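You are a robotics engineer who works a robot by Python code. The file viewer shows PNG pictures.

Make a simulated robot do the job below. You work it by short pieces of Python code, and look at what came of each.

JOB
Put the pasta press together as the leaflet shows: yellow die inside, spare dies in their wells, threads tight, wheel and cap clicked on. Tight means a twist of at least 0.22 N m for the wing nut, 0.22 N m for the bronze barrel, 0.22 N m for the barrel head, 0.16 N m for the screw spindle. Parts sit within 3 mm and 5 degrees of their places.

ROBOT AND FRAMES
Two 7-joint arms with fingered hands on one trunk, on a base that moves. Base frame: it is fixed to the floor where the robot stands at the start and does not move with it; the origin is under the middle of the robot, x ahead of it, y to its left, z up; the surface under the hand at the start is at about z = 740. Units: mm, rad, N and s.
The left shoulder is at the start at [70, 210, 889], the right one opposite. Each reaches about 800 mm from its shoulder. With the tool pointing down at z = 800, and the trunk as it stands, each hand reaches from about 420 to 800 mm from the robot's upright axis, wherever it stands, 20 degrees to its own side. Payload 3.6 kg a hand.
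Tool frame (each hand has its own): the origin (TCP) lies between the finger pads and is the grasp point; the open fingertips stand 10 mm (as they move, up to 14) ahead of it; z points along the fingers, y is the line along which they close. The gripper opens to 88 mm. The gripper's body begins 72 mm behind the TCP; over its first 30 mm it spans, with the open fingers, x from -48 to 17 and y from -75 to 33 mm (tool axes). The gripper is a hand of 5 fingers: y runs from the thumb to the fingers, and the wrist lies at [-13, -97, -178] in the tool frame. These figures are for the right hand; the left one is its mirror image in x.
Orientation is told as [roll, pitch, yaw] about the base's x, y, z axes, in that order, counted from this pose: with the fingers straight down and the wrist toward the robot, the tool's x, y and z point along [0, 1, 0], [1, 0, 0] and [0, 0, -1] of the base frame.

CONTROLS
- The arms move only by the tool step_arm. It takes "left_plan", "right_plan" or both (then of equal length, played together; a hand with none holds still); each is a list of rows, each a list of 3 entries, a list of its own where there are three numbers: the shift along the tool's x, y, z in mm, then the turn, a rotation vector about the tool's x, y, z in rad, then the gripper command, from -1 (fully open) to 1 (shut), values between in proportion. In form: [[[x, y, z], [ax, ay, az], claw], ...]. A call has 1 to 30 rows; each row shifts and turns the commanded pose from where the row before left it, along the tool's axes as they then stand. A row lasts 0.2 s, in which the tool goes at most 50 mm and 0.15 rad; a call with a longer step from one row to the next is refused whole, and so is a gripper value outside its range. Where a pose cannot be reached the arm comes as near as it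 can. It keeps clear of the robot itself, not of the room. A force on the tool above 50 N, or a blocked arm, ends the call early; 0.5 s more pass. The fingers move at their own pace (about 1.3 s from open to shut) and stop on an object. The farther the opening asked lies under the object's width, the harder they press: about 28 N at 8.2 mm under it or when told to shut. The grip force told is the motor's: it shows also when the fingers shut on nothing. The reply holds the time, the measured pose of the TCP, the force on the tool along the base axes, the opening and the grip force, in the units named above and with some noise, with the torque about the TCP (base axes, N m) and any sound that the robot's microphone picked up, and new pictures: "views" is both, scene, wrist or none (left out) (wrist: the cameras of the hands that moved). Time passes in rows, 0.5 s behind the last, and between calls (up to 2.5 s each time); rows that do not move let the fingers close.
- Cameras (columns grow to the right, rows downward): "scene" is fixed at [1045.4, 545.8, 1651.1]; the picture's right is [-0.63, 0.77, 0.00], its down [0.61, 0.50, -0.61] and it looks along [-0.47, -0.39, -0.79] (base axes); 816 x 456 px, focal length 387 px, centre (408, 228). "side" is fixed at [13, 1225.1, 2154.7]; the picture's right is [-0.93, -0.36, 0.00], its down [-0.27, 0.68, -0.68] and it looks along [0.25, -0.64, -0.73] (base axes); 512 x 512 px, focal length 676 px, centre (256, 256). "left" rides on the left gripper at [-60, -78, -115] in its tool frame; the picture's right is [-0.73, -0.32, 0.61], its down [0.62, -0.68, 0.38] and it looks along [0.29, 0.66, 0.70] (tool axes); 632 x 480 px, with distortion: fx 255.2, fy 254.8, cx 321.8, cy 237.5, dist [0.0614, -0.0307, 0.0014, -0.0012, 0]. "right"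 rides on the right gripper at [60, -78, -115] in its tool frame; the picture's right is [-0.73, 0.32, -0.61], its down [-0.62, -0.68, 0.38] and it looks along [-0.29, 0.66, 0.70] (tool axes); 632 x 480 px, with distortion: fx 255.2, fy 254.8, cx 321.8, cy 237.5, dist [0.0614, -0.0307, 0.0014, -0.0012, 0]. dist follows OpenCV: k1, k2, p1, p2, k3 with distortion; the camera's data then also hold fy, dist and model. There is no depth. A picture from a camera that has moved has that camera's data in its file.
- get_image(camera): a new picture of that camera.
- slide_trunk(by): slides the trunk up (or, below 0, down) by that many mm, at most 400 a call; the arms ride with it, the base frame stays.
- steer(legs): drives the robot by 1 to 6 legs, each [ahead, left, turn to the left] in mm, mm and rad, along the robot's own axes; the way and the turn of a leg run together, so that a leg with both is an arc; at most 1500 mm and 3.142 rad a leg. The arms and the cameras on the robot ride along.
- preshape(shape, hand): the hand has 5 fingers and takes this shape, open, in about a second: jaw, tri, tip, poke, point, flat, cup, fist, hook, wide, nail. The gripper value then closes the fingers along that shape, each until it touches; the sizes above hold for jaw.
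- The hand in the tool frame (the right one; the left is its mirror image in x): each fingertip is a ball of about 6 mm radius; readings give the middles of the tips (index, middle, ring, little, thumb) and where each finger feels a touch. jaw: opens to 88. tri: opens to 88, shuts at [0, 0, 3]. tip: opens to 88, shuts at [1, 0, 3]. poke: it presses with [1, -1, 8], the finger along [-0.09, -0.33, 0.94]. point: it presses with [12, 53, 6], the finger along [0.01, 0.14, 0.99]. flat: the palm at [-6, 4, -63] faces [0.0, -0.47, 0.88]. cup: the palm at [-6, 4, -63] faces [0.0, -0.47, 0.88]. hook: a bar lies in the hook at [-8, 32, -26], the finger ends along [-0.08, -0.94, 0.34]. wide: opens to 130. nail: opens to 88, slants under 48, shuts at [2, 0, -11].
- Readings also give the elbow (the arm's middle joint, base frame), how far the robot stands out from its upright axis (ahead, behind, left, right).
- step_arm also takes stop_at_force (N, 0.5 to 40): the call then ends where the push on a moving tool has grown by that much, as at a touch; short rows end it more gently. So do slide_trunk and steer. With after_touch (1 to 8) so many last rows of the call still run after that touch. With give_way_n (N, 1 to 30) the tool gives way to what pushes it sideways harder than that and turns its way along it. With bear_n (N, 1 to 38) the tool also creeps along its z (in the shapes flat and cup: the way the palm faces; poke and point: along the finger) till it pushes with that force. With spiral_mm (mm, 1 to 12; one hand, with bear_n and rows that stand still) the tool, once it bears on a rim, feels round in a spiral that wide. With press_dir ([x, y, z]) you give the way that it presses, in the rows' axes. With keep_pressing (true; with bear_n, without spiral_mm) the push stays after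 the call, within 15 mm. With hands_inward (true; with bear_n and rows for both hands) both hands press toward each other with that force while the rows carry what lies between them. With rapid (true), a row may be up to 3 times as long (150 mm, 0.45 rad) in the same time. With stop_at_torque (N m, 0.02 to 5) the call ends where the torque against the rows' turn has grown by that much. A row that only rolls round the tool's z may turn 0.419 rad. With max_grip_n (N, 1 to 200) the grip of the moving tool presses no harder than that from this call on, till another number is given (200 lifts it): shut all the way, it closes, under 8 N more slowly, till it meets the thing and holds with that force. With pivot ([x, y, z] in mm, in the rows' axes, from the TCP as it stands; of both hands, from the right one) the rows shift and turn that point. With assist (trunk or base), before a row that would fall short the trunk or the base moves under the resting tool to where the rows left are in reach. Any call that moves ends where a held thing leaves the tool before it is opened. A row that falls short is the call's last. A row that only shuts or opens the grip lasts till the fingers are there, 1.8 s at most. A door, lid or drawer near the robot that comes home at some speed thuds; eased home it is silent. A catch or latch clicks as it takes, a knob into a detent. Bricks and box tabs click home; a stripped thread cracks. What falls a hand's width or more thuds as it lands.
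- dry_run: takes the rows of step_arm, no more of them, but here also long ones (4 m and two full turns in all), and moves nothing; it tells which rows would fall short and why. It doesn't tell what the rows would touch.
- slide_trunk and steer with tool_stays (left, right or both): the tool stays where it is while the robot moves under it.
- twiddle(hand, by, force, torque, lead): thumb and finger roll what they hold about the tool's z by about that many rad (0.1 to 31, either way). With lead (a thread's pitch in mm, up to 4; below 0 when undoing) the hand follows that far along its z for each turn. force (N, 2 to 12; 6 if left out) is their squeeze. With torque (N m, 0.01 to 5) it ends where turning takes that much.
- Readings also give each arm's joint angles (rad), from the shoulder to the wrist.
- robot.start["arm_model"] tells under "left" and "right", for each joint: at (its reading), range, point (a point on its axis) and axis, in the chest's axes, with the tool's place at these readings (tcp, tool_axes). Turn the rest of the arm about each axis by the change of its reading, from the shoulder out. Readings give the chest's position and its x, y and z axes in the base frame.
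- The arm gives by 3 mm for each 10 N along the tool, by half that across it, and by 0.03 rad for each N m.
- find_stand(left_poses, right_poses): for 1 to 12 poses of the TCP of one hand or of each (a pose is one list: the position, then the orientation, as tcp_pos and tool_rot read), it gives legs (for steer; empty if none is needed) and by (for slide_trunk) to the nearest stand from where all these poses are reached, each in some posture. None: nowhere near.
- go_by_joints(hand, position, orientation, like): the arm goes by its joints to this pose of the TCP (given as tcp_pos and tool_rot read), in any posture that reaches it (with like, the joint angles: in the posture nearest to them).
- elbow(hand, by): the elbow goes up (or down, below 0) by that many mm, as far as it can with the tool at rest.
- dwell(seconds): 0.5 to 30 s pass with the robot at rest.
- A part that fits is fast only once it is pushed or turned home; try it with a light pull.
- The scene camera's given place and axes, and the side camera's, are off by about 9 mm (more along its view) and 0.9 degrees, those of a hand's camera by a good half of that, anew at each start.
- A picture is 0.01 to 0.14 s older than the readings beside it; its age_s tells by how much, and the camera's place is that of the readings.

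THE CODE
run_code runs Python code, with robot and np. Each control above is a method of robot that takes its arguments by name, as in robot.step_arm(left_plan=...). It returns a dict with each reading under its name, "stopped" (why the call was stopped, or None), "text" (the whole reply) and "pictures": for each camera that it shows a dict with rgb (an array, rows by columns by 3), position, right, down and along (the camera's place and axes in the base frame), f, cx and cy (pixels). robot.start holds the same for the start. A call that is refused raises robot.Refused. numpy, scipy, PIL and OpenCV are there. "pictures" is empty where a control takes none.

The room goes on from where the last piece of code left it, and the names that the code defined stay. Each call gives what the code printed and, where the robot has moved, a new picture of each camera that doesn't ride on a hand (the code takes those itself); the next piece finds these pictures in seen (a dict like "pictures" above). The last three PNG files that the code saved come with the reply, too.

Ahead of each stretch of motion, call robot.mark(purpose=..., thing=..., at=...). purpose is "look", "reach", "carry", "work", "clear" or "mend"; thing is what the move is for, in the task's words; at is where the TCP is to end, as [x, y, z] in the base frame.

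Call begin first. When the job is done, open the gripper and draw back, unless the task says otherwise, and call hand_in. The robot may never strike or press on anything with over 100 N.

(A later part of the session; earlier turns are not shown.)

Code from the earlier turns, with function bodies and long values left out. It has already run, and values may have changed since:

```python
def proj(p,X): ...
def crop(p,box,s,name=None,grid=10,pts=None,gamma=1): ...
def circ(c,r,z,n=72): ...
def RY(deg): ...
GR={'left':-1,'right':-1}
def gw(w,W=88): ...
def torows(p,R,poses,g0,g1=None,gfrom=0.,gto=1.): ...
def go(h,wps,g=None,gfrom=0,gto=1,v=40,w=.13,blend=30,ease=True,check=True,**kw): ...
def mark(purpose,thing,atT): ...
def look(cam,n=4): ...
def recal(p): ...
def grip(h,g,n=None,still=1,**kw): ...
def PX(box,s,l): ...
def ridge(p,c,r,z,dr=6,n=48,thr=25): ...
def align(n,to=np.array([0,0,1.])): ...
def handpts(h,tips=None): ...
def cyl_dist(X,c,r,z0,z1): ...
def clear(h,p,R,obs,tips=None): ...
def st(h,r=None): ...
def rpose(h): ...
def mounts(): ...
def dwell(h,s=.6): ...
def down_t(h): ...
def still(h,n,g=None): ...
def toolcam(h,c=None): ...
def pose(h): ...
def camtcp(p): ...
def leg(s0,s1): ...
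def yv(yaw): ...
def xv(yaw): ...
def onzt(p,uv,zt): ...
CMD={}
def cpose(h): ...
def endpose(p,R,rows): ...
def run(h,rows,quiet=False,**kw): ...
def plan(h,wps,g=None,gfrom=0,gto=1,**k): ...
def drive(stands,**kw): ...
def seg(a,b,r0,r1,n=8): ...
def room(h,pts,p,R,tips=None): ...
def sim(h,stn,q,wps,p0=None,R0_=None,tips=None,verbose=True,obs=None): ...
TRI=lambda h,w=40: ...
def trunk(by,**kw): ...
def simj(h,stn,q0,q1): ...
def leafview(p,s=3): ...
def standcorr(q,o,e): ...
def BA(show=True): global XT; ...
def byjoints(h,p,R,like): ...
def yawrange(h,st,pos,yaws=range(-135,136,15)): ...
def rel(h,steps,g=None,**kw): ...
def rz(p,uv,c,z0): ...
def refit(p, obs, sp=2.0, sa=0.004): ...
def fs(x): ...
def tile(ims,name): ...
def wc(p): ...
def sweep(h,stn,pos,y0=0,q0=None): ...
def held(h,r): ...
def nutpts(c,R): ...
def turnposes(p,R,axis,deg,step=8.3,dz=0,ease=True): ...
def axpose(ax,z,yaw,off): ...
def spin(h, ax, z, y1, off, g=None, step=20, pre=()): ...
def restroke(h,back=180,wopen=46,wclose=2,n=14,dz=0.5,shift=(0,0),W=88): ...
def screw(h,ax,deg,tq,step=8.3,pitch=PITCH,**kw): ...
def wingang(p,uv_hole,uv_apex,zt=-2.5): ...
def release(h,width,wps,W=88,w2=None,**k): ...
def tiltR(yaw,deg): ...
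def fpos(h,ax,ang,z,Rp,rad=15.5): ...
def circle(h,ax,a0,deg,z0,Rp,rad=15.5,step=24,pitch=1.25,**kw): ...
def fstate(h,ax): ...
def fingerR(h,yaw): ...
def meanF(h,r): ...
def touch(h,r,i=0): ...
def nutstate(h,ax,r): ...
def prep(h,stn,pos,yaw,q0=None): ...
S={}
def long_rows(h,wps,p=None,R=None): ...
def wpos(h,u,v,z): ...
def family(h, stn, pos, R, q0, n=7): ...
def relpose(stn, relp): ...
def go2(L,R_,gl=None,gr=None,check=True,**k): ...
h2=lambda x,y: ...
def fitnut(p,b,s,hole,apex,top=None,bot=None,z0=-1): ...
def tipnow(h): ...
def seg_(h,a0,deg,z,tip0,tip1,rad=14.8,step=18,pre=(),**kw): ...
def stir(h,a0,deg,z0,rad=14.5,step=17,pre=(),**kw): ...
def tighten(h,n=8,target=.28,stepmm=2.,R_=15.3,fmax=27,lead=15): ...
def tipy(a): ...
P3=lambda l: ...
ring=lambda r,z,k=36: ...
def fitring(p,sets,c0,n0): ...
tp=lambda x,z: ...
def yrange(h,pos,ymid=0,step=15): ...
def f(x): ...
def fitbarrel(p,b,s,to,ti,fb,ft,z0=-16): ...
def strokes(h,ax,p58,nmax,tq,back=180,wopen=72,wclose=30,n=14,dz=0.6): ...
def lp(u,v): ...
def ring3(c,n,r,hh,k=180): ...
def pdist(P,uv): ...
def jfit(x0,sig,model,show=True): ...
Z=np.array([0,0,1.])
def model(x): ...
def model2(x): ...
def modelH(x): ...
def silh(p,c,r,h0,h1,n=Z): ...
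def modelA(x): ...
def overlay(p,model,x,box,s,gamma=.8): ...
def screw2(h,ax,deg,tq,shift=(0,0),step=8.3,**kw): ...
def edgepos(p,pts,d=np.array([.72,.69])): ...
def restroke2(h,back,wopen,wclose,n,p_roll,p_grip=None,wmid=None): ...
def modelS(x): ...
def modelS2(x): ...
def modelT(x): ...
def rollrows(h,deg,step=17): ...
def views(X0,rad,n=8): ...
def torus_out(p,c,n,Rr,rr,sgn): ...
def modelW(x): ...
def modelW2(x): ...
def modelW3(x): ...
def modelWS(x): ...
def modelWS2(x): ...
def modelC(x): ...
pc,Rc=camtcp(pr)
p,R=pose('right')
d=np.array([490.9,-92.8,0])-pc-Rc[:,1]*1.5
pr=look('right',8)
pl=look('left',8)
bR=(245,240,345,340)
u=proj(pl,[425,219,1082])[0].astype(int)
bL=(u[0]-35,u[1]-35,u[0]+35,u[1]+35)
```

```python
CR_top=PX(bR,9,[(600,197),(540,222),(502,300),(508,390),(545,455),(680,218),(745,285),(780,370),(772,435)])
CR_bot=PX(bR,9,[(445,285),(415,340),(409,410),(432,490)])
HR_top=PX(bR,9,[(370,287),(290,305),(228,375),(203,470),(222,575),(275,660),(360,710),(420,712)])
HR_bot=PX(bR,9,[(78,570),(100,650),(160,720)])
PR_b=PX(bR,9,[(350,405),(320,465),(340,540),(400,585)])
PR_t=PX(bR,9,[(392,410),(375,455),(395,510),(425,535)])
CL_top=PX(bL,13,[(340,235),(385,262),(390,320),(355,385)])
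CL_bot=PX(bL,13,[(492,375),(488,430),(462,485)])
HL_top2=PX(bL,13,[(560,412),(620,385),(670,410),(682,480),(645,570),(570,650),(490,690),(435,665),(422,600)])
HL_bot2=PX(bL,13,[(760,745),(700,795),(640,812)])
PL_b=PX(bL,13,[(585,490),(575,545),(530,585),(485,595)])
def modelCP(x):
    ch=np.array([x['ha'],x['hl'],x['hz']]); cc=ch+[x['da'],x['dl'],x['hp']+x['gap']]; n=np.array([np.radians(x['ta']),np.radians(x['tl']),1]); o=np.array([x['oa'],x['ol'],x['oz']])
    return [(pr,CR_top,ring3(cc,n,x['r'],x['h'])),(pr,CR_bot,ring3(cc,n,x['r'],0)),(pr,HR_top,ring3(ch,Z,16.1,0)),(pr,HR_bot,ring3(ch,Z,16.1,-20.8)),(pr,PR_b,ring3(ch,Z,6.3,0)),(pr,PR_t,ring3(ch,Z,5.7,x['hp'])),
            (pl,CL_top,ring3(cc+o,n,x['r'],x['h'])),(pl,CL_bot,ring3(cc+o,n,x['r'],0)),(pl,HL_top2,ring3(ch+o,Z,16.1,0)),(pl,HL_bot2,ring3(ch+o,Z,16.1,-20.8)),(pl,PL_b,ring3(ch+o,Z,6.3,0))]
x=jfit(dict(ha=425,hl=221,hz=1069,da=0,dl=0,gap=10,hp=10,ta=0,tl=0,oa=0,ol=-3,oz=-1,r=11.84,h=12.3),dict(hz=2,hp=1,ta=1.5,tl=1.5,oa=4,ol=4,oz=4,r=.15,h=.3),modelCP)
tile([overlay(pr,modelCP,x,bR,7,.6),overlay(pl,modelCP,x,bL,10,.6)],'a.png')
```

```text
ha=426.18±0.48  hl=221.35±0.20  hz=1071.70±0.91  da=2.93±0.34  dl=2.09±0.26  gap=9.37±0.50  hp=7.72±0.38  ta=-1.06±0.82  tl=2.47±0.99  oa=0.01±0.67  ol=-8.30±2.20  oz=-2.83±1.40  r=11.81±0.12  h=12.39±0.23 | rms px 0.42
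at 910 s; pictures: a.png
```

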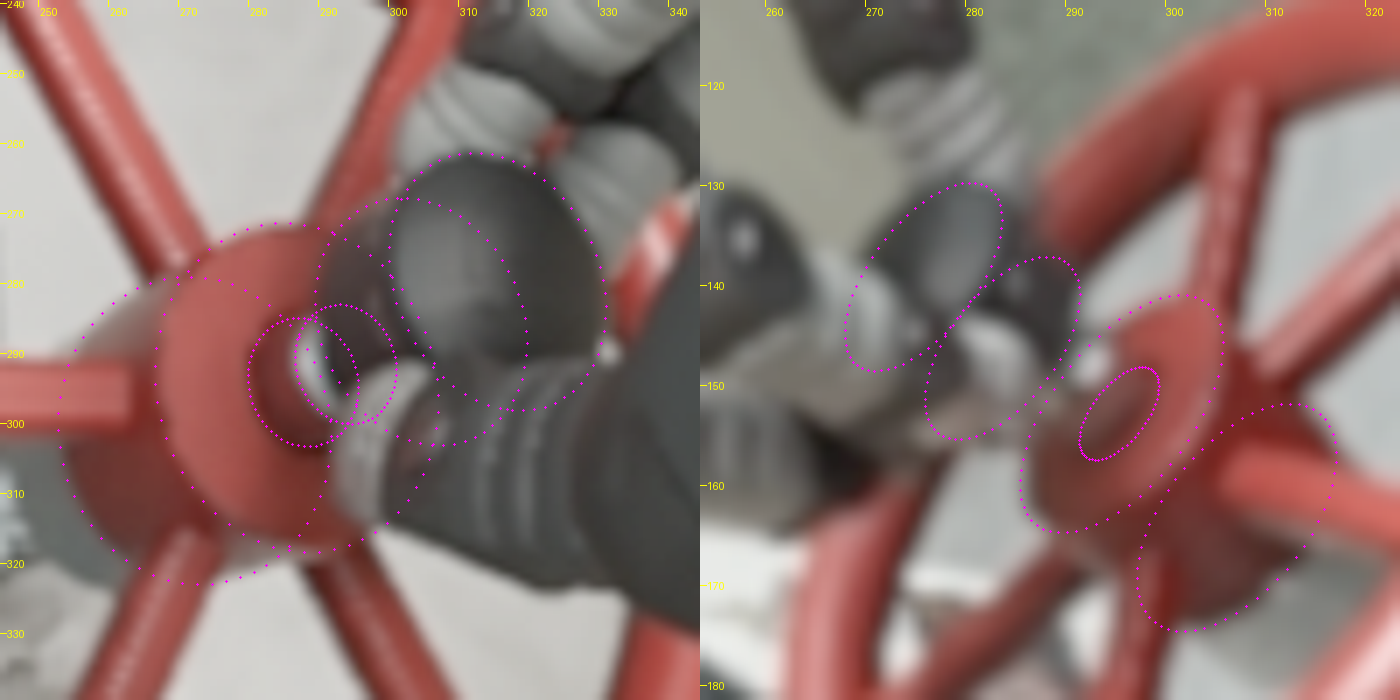

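```python
CMD.pop('right',None); z0=pose('right')[0][2]
r=rel('right',[(-1.8,-1.3,-1.5),(-2.9,-2.1,-4)]+[(-2.9,-2.1,-d) for d in (6.5,8.5,10,11.5,13,15,17,19,21)],stop_at_force=3)
print('down',z0-pose('right')[0][2])
pr=look('right',8); pl=look('left',8)
tile([crop(pr,bR,7,gamma=.6),crop(pl,bL,10,gamma=.6,grid=5)],'a.png')
```

```text
right: p=[ 424.   220.  1085.4] yaw=55.0 tilt=[ 0.  -0.1] w=12.5 gf=14.0 F=[-1.   0.   1.1] T=[0.032, 0.002, 0.03] elb=[ 232. -121. 1242.] q=[2.395, 0.583, -1.895, 1.822, 2.124, -0.946, 0.218]
   >> stopped in row 11 (right hand): the force on the tool changed by as much as was asked; the commanded pose now lies on the row's line, as far along as the tool got ['right_touch: [[5.3, 10.1, 3.6], [-4.7, 10.5, 4.1], -, -, [-0.7, -11.8, 1.9]]', 'right zturn: [1.92, -1.047]', "stopped in row 11 (right hand): the force on the tool changed by as much as was asked; the commanded pose now lies on the row's line, as far along as the tool got"]
down 15.117001456609842
at 912 s; pictures: scene, side, a.png
```

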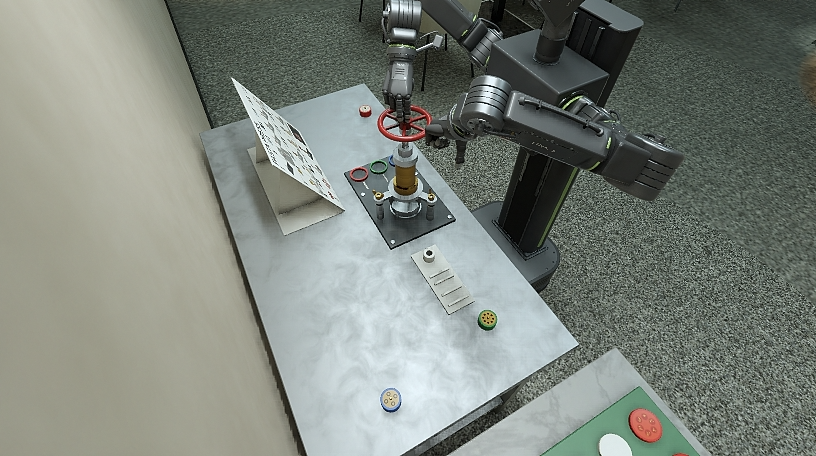

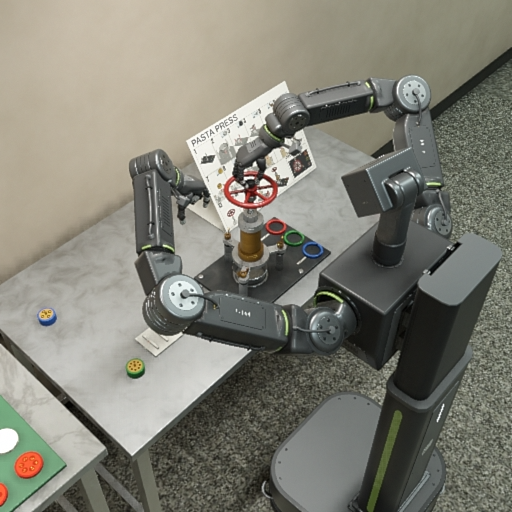

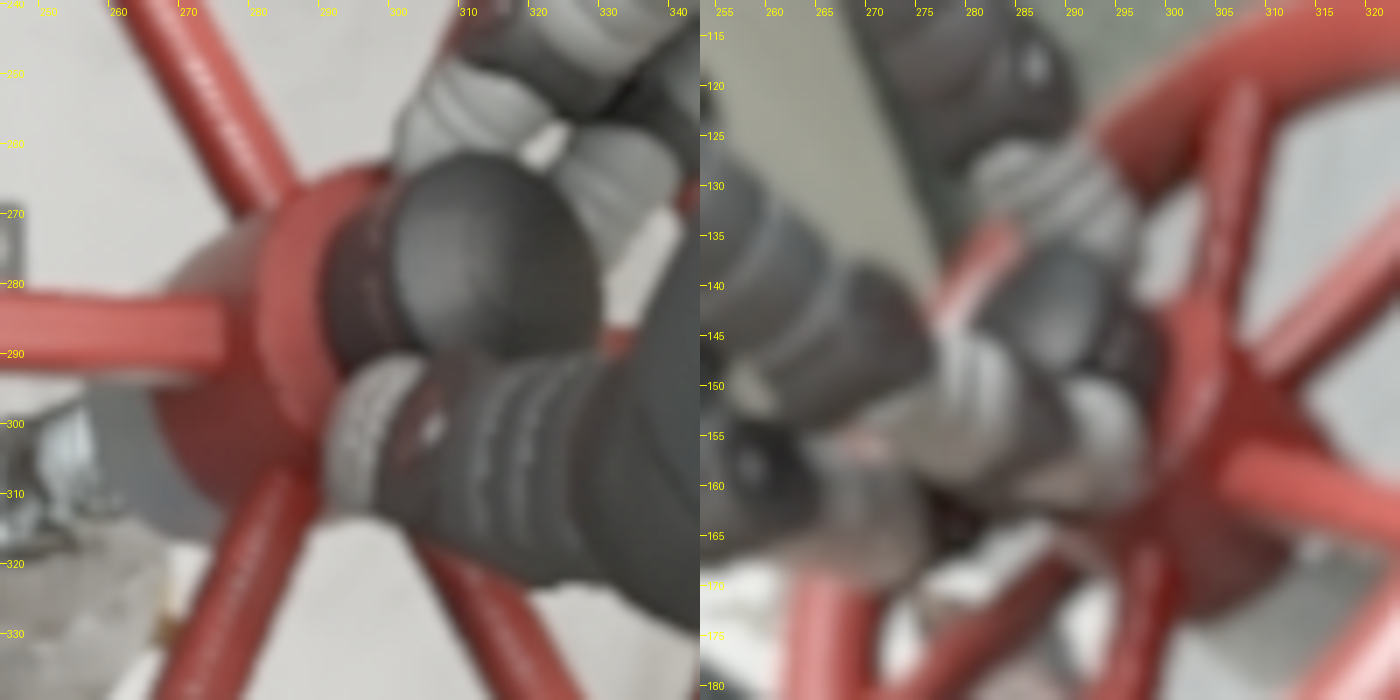

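```python
p,R=cpose('right'); mark('work','black cap',[p[0],p[1],1083])
rows=still('right',1,1.0)+torows(p,R,[(p+[-.3,0,-d],R) for d in np.arange(1.5,14,1.5)],1.0)
r=run('right',rows,max_grip_n=24,stop_at_force=18); print(S['right_fingertips'])
pr=look('right',8); pl=look('left',8)
tile([crop(pr,bR,7,gamma=.6),crop(pl,bL,10,gamma=.6,grid=5)],'a.png')
```

```text
right: p=[ 423.9  220.3 1083.6] yaw=55.0 tilt=[0.2 0.2] w=10.0 gf=24.1 F=[-1.2  0.2  2.3] T=[0.005, -0.041, -0.01] elb=[ 230. -122. 1241.] q=[2.386, 0.59, -1.888, 1.829, 2.112, -0.941, 0.225]
   >> stopped in row 9 (right hand): the force on the tool changed by as much as was asked; the commanded pose now lies on the row's line, as far along as the tool got ['right_touch: [[6.6, 9.0, 4.0], [-5.2, 9.5, 3.8], -, -, [-2.5, -12.2, 2.4]]', 'right zturn: [1.92, -1.047]', "stopped in row 9 (right hand): the force on the tool changed by as much as was asked; the commanded pose now lies on the row's line, as far along as the tool got"]
[[9.6, 10.6, 3.1], [-6.1, 13.2, 2.6], [-21.6, -2.8, -55.6], [-30.8, -4.7, -59.5], [-4.6, -15.3, 2.1]]
at 915 s; pictures: scene, side, a.png
```

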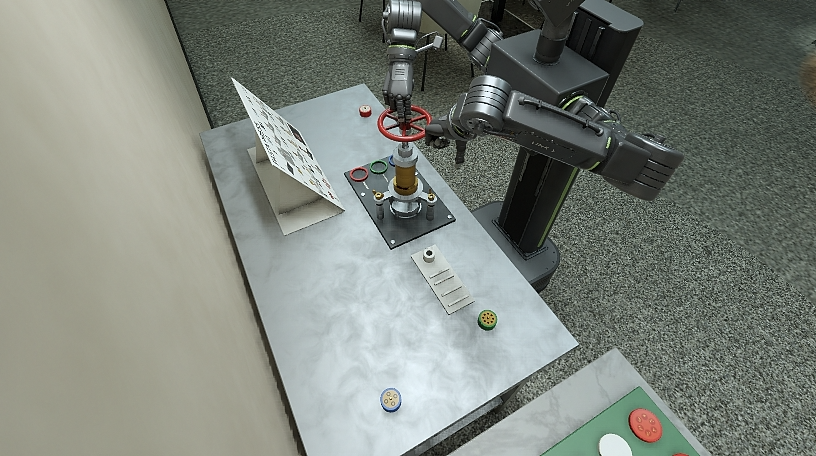

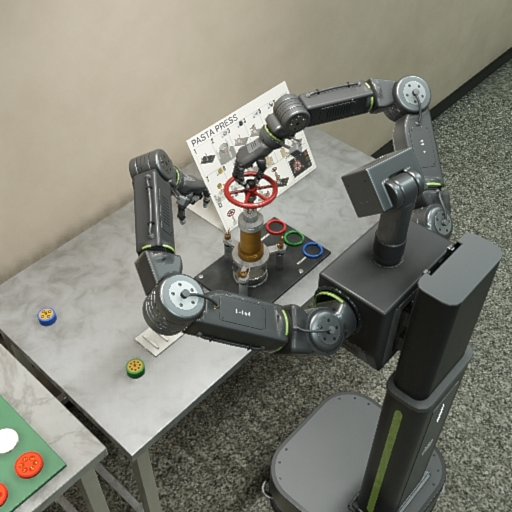

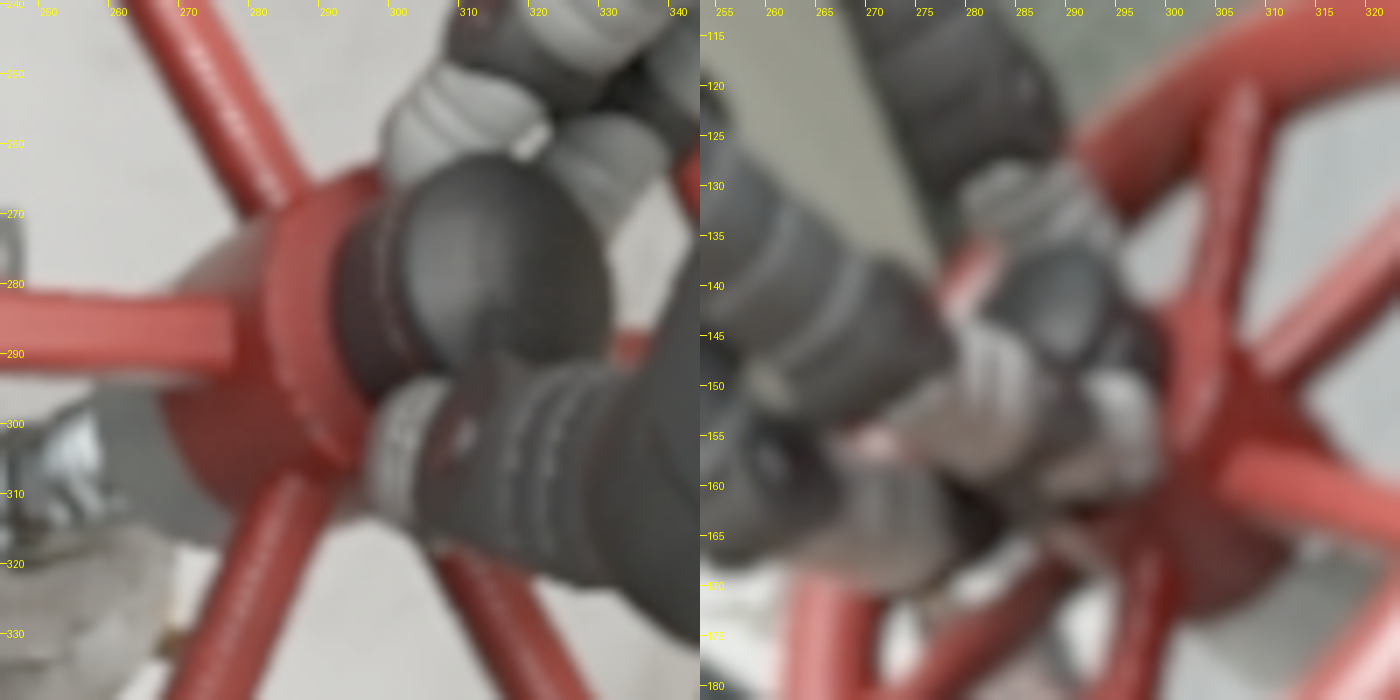

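```python
b=(260,250,340,330); crop(pr,b,11,'a.png',gamma=.55,grid=5)
```

```text
at 915 s; pictures: a.png
```

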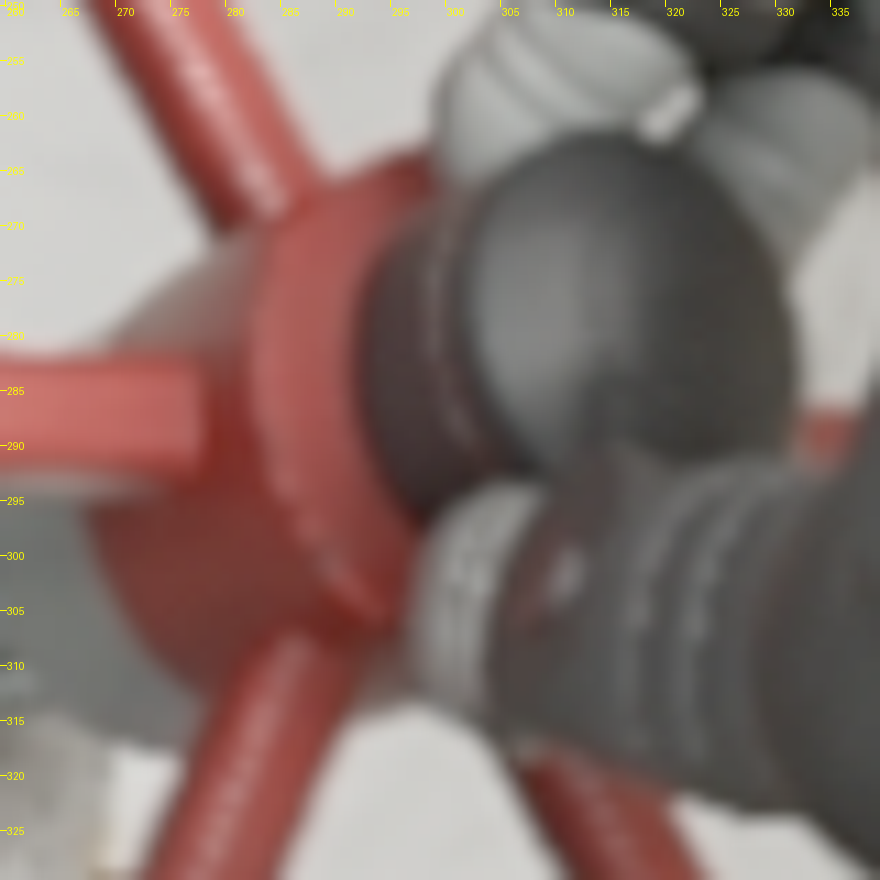

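```python
b4=(275,125,325,175); crop(pl,b4,18,'a.png',gamma=.55,grid=5)
```

```text
at 915 s; pictures: a.png
```

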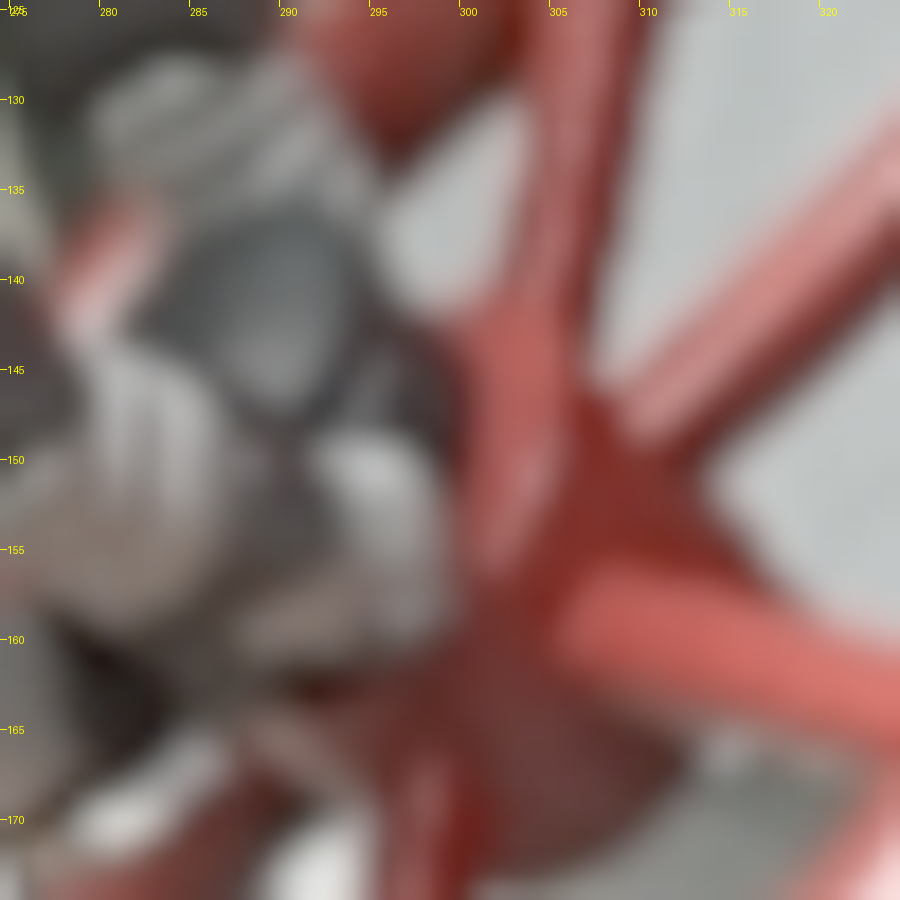

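```python
CR_top=PX(b,11,[(600,130),(530,152),(480,225),(470,330),(505,430),(690,158),(760,235),(800,340),(795,410)])
CR_bot=PX(b,11,[(395,235),(362,300),(355,380),(380,470),(412,520)])
HR_top=PX(b,11,[(420,148),(340,172),(270,250),(247,350),(268,470),(320,575),(380,630)])
HR_bot=PX(b,11,[(85,520),(115,610),(180,690)])
CL_top=PX(b4,18,[(295,208),(340,235),(348,300),(315,395),(200,235),(140,310)])
CL_bot=PX(b4,18,[(455,345),(472,400),(462,460)])
def modelCP2(x):
    ch=np.array([x['ha'],x['hl'],x['hz']]); cc=ch+[x['da'],x['dl'],x['gap']]; n=np.array([np.radians(x['ta']),np.radians(x['tl']),1]); o=np.array([x['oa'],x['ol'],x['oz']])
    return [(pr,CR_top,ring3(cc,n,x['r'],x['h'])),(pr,CR_bot,ring3(cc,n,x['r'],0)),(pr,HR_top,ring3(ch,Z,16.1,0)),(pr,HR_bot,ring3(ch,Z,16.1,-20.8)),
            (pl,CL_top,ring3(cc+o,n,x['r'],x['h'])),(pl,CL_bot,ring3(cc+o,n,x['r'],0)),(pl,HL_top2,ring3(ch+o,Z,16.1,0)),(pl,HL_bot2,ring3(ch+o,Z,16.1,-20.8))]
x=jfit(dict(ha=426,hl=221,hz=1071,da=0,dl=0,gap=2,ta=0,tl=0,oa=0,ol=-3,oz=-1,r=11.84,h=12.3),dict(hz=2,ta=3,tl=3,oa=4,ol=4,oz=4,r=.15,h=.3),modelCP2)
x=jfit(dict(ha=426,hl=221,hz=1071,da=0,dl=0,gap=2,ta=0,tl=0,oa=0,ol=-3,oz=-1,r=11.84,h=12.3),dict(da=.2,dl=.2,hz=2,ta=3,tl=3,oa=4,ol=4,oz=4,r=.15,h=.3),modelCP2)
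```

```text
ha=428.31±0.60  hl=222.48±0.30  hz=1068.20±1.05  da=0.72±0.31  dl=-0.06±0.24  gap=3.42±0.33  ta=-0.85±0.82  tl=1.15±1.00  oa=-2.01±0.76  ol=-11.68±2.25  oz=-0.91±1.49  r=11.80±0.13  h=12.10±0.24 | rms px 0.22
ha=427.94±0.56  hl=222.23±0.27  hz=1068.96±0.97  da=0.24±0.22  dl=-0.04±0.16  gap=3.69±0.31  ta=-0.58±0.86  tl=1.05±0.89  oa=-1.36±0.66  ol=-12.12±2.24  oz=-2.13±1.31  r=11.71±0.13  h=12.01±0.26 | rms px 0.23
at 915 s; pictures: none, as the robot has not moved
```

```python
p,R=cpose('right')
rows=torows(p,R,[(p+[0,0,-d],R) for d in (4,7,9,11,13,15,17,19)],1.0)
r=run('right',rows,max_grip_n=24,stop_at_force=31); print(S['right_fingertips'])
prc=pr; plc=pl
pr=look('right',8); pl=look('left',8)
tile([crop(pr,bR,7,gamma=.6),crop(pl,bL,10,gamma=.6,grid=5)],'a.png')
```

```text
right: p=[ 421.9  222.3 1084.4] yaw=55.0 tilt=[0.5 0.6] w=11.2 gf=24.3 F=[-3.3  2.   5.6] T=[0.091, 0.068, 0.02] elb=[ 236. -126. 1238.] q=[2.377, 0.595, -1.878, 1.84, 2.096, -0.937, 0.241]
   >> stopped in row 8 (right hand): the force on the tool changed by as much as was asked; the commanded pose now lies on the row's line, as far along as the tool got ['right_touch: [[3.1, 9.5, 4.2], [-7.0, 10.2, 3.0], -, -, [-4.7, -13.2, 2.0]]', 'right zturn: [1.92, -1.047]', "stopped in row 8 (right hand): the force on the tool changed by as much as was asked; the commanded pose now lies on the row's line, as far along as the tool got"]
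[[3.7, 11.7, 2.9], [-7.9, 12.7, 3.1], [-21.6, -2.8, -55.6], [-30.8, -4.7, -59.5], [-6.9, -15.7, 2.4]]
at 917 s; pictures: scene, side, a.png
```

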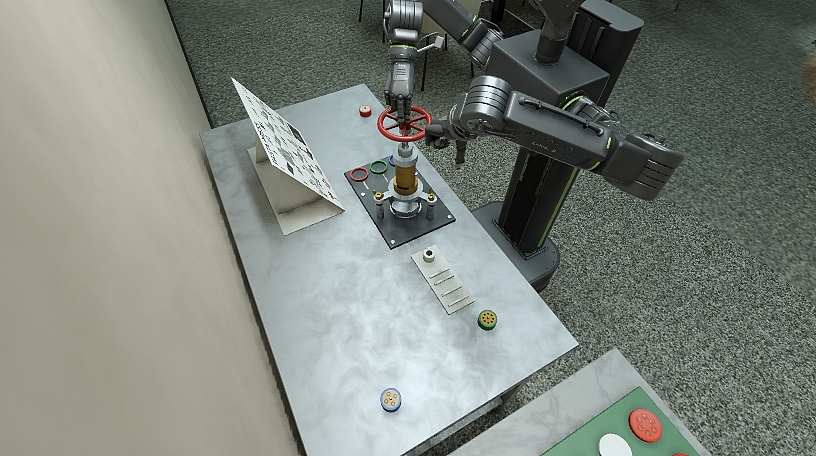

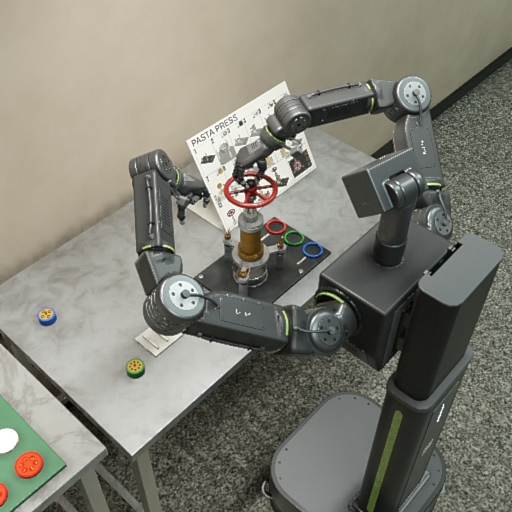

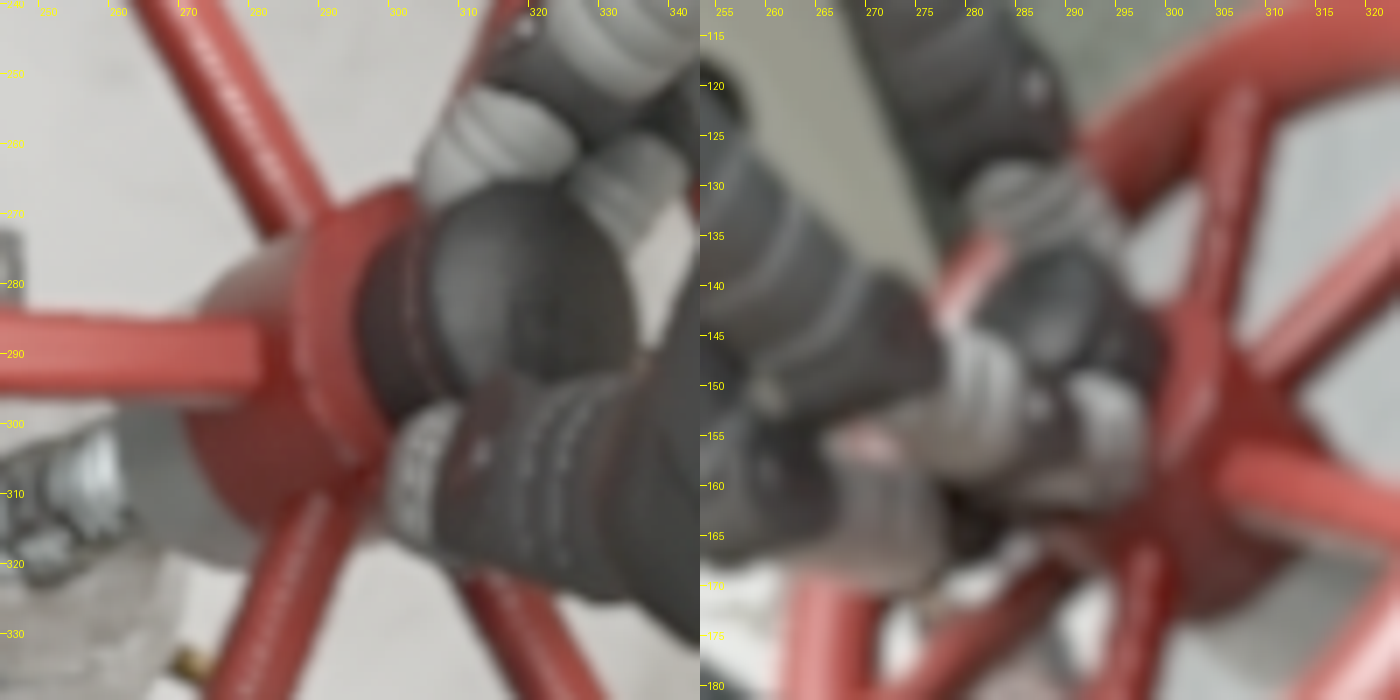

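```python
p,R=cpose('right'); mark('work','black cap',[424,220.3,1087])
rows=torows(p,R,[(p+[1,-1,1],RY(55)),(p+[1.8,-1.8,1.8],RY(55))],1.0)+still('right',1)
r=run('right',rows,max_grip_n=13); print(S['right_fingertips'])
r=rel('right',[(0,0,d) for d in (1,2,3,4,5,6)],stop_at_force=4); print(S['right_fingertips'])
pr=look('right',8); pl=look('left',8)
tile([crop(pr,bR,7,gamma=.6),crop(pl,bL,10,gamma=.6,grid=5)],'a.png')
```

```text
right: p=[ 422.6  220.2 1085.2] yaw=55.1 tilt=[-0.5 -0.7] w=11.8 gf=13.7 F=[-5.3  4.7  4.1] T=[0.099, 0.05, 0.01] elb=[ 238. -121. 1242.] q=[2.372, 0.583, -1.873, 1.812, 2.114, -0.974, 0.22]
   >> None ['right_touch: [[6.6, 10.4, 5.2], [-5.3, 10.2, 2.9], -, -, [-3.4, -11.8, 2.0]]', 'right zturn: [1.92, -1.047]']
[[7.3, 10.7, 4.4], [-7.5, 13.2, 3.8], [-21.6, -2.8, -55.6], [-30.8, -4.7, -59.5], [-5.8, -14.7, 2.3]]
right: p=[ 422.6  220.5 1085.3] yaw=55.1 tilt=[-0.7 -0.9] w=12.0 gf=13.5 F=[-3.   5.3  0.7] T=[0.065, 0.026, -0.01] elb=[ 238. -119. 1243.] q=[2.372, 0.581, -1.869, 1.812, 2.112, -0.977, 0.223]
   >> stopped in row 5 (right hand): the force on the tool changed by as much as was asked; the commanded pose now lies on the row's line, as far along as the tool got ['right_touch: [[4.7, 9.3, 5.4], [-5.8, 10.2, 2.6], -, -, [-4.9, -11.2, 2.5]]', 'right zturn: [1.92, -1.047]', "stopped in row 5 (right hand): the force on the tool changed by as much as was asked; the commanded pose now lies on the row's line, as far along as the tool got"]
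[[7.0, 10.7, 4.8], [-6.8, 12.5, 3.1], [-21.6, -2.8, -55.6], [-30.8, -4.7, -59.5], [-6.2, -15.9, 1.3]]
at 919 s; pictures: scene, side, a.png
```

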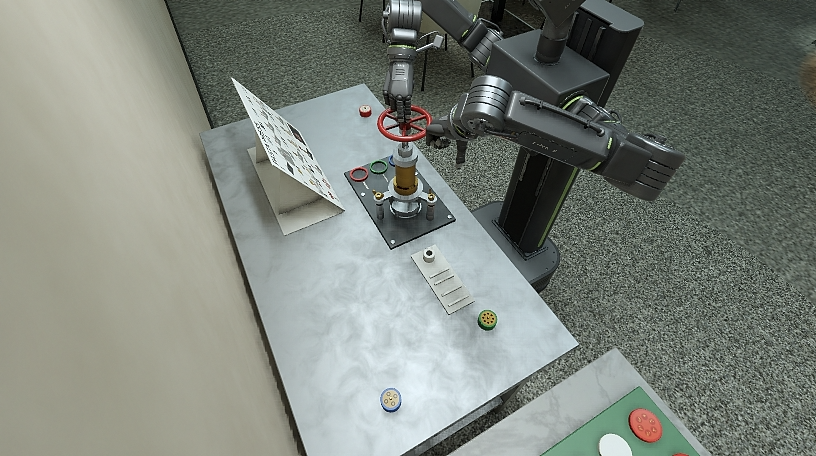

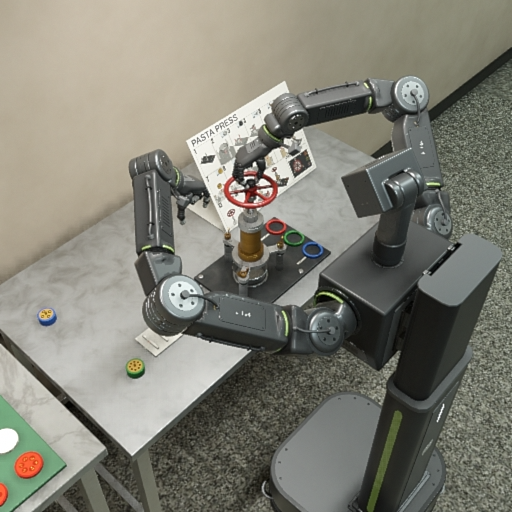

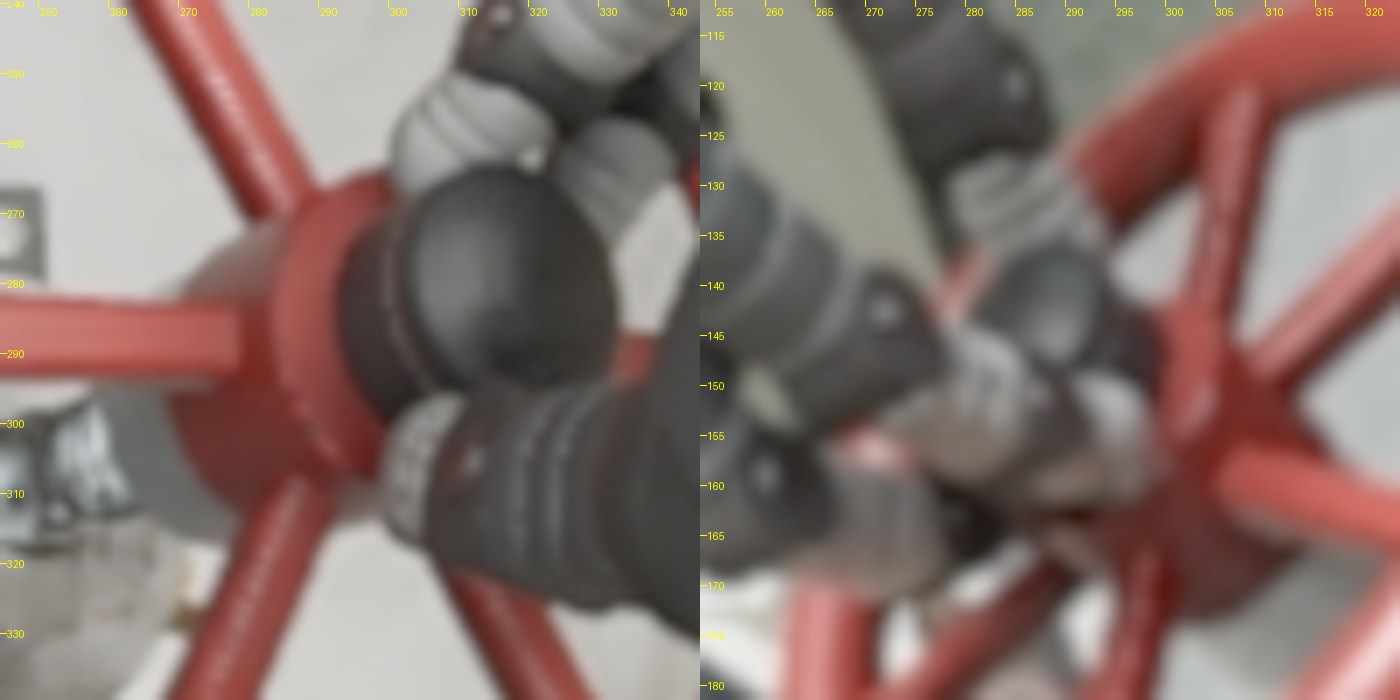

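```python
mark('mend','black cap',[424,220.3,1085])
r=run('right',still('right',1,gw(30))); CMD.pop('right',None)
pr=look('right',8); pl=look('left',8)
tile([crop(pr,bR,7,gamma=.6),crop(pl,bL,10,gamma=.6,grid=5)],'a.png')
print(r['text'][-300:])
```

```text
right: p=[ 422.8  219.4 1085.6] yaw=55.0 tilt=[-0.6 -1. ] w=31.7 gf=0.0 F=[ 0.2 -0.1  0.4] T=[-0.015, 0.037, 0.0] elb=[ 238. -119. 1243.] q=[2.374, 0.581, -1.869, 1.815, 2.11, -0.977, 0.229]
   >> None ['right_mean force: [-0.27, 1.37, 0.83]', 'right zturn: [1.92, -1.047]']
rn about the tool's z of: [1.92, -1.047]
trunk travel left (down, up): [-587.0, 353.0]
robot x, y, heading: [56.3, 229.8, -0.371]
stands out: [517.0, 267.0, 499.0, 424.0]
chest position: [57.2, 226.6, 1051.8]
chest axes: [[0.9339, -0.3575, -0.0027], [0.3575, 0.9339, -0.0005], [0.0027, -0.0005, 1.0]]
at 921 s; pictures: scene, side, a.png
```

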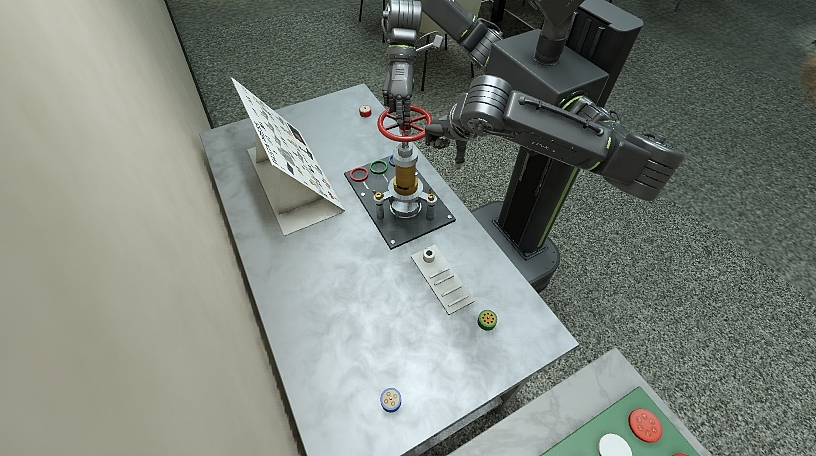

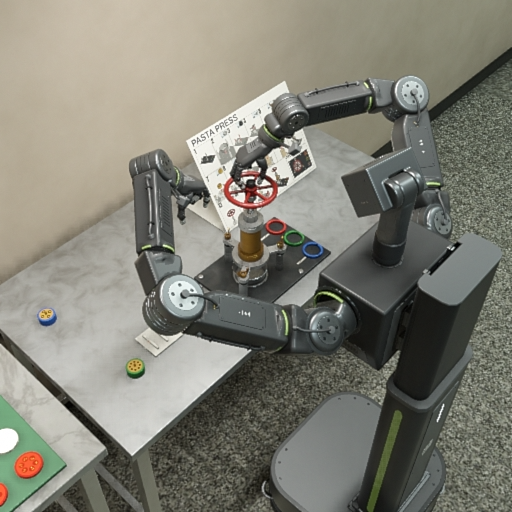

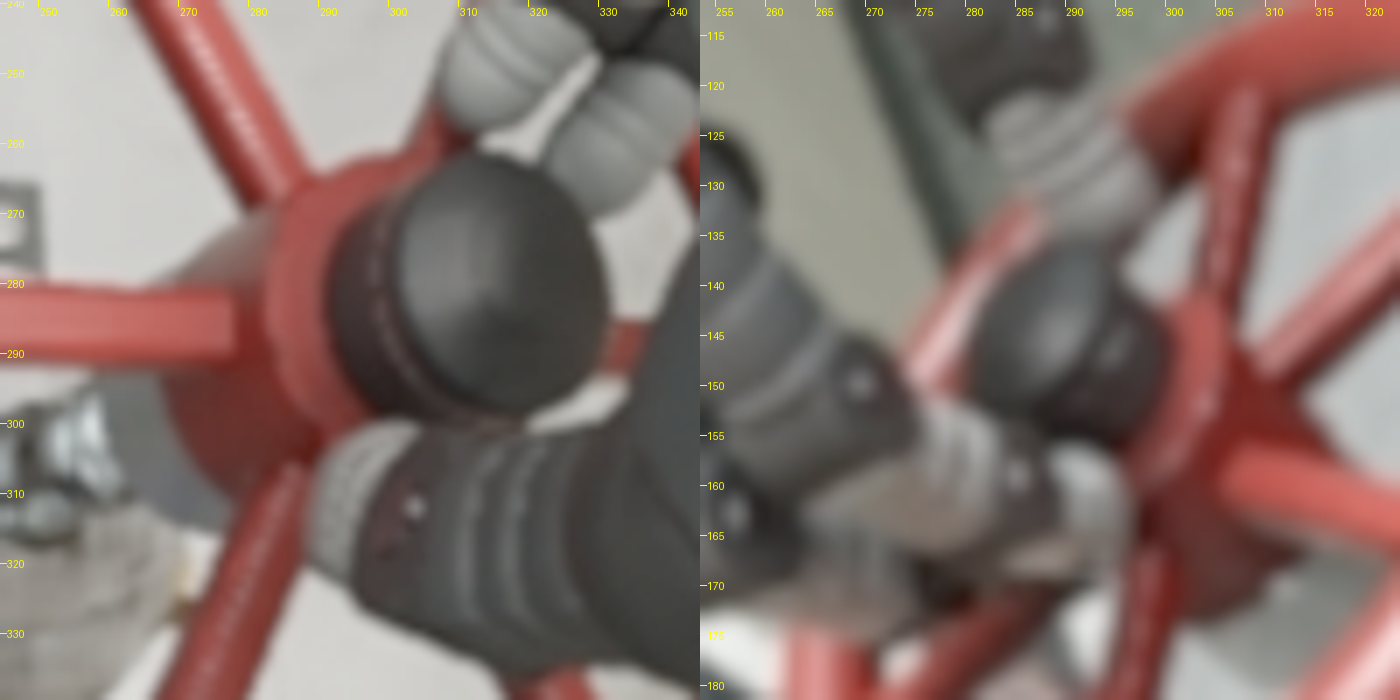

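```python
r=grip('right',gw(4),11,still=3)
plo=pl
z0=pose('right')[0][2]
r=rel('right',[(0,0,d) for d in (1,2,3,4,5)],stop_at_force=4); print(S['right_fingertips'],'up',pose('right')[0][2]-z0)
pr=look('right',8); pl=look('left',8)
tile([crop(pr,bR,7,gamma=.6),crop(pl,bL,10,gamma=.6,grid=5)],'a.png')
```

```text
right: p=[ 422.8  219.4 1085.6] yaw=55.0 tilt=[-0.6 -1. ] w=17.7 gf=11.1 F=[0.1 0.9 0.2] T=[-0.024, 0.034, -0.02] elb=[ 238. -119. 1243.] q=[2.374, 0.581, -1.869, 1.815, 2.11, -0.977, 0.229]
   >> None ['right_mean force: [-0.18, -0.14, 0.01]', 'right_touch: [[6.0, 9.9, 3.2], [-4.8, 11.1, 2.5], -, -, [0.5, -10.6, 1.7]]', 'right zturn: [1.92, -1.047]']
   tips [[7.1, 13.1, 3.7], [-6.9, 13.8, 3.3], [-21.1, -6.2, -51.2], [-30.4, -7.0, -55.8], [0.1, -14.4, 1.6]]
right: p=[ 425.1  219.2 1088.5] yaw=55.0 tilt=[-0.4 -0.9] w=17.4 gf=11.2 F=[-3.2  1.3 -1.1] T=[0.037, 0.015, -0.02] elb=[ 235. -120. 1238.] q=[2.37, 0.581, -1.862, 1.803, 2.114, -0.988, 0.218]
   >> stopped in row 5 (right hand): the force on the tool changed by as much as was asked; the commanded pose now lies on the row's line, as far along as the tool got ['right_touch: [[7.0, 10.1, 2.7], [-5.1, 10.2, 1.8], -, -, [-0.3, -11.2, 1.9]]', 'right zturn: [1.92, -1.047]', "stopped in row 5 (right hand): the force on the tool changed by as much as was asked; the commanded pose now lies on the row's line, as far along as the tool got"]
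[[8.8, 14.3, 3.1], [-6.9, 13.8, 3.3], [-21.1, -5.2, -54.3], [-30.5, -5.0, -59.2], [1.5, -14.2, 2.1]] up 2.8851383416576937
at 925 s; pictures: scene, side, a.png
```

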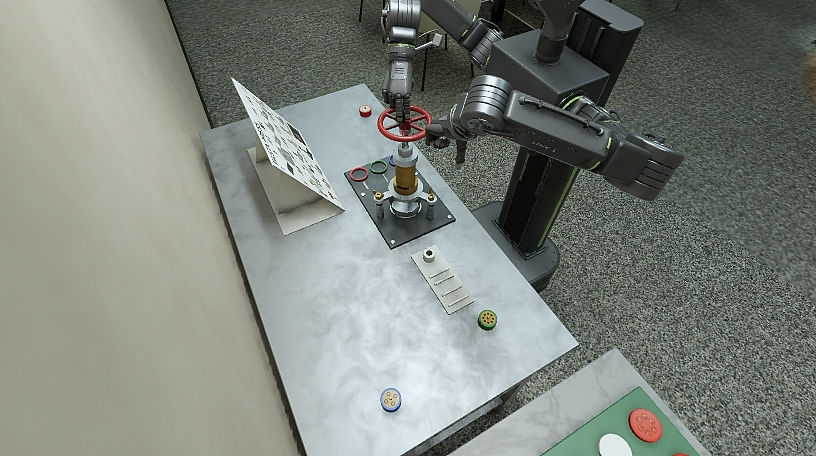

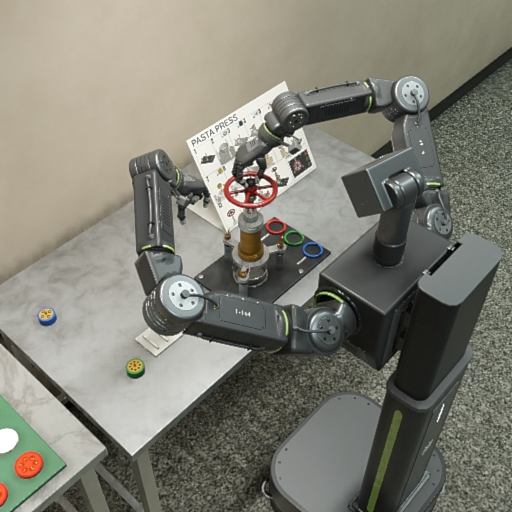

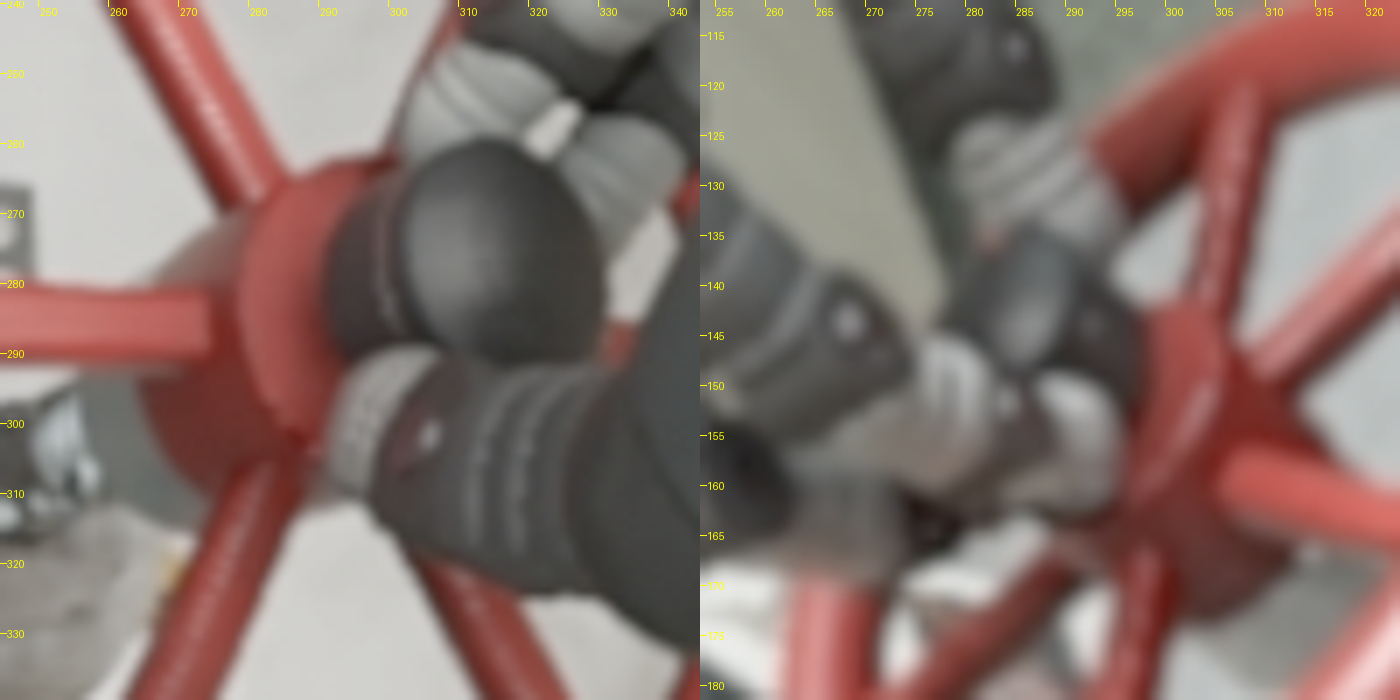

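```python
p,R=cpose('right'); mark('mend','black cap',p+[-1.2,.4,9])
R1=RY(55)
r=run('right',torows(p,R,[(p+[-1.2,.4,1],R),(p+[-1.3,.5,4],R),(p+[-1.3,.6,7],R1),(p+[-1.3,.6,9],R1)],GR['right'])); print(S['right_fingertips'])
pr=look('right',8); pl=look('left',8)
crop(pr,bR,9,'a.png',gamma=.6); crop(pl,bL,13,'b.png',gamma=.6,grid=5)
```

```text
right: p=[ 424.4  218.4 1096.3] yaw=55.0 tilt=[-0.1  0. ] w=17.4 gf=11.0 F=[-0.1 -0.4 -1.3] T=[0.03, -0.021, 0.0] elb=[ 236. -125. 1240.] q=[2.375, 0.592, -1.848, 1.796, 2.121, -0.995, 0.216]
   >> None ['right_touch: [[5.8, 10.4, 3.4], [-5.3, 11.2, 2.9], -, -, [-1.5, -11.7, 2.3]]', 'right zturn: [1.92, -1.047]']
[[7.7, 13.6, 3.2], [-6.9, 13.8, 3.3], [-21.2, -3.8, -54.8], [-30.5, -5.0, -59.2], [0.0, -14.6, 2.3]]
at 926 s; pictures: scene, side, a.png, b.png
```

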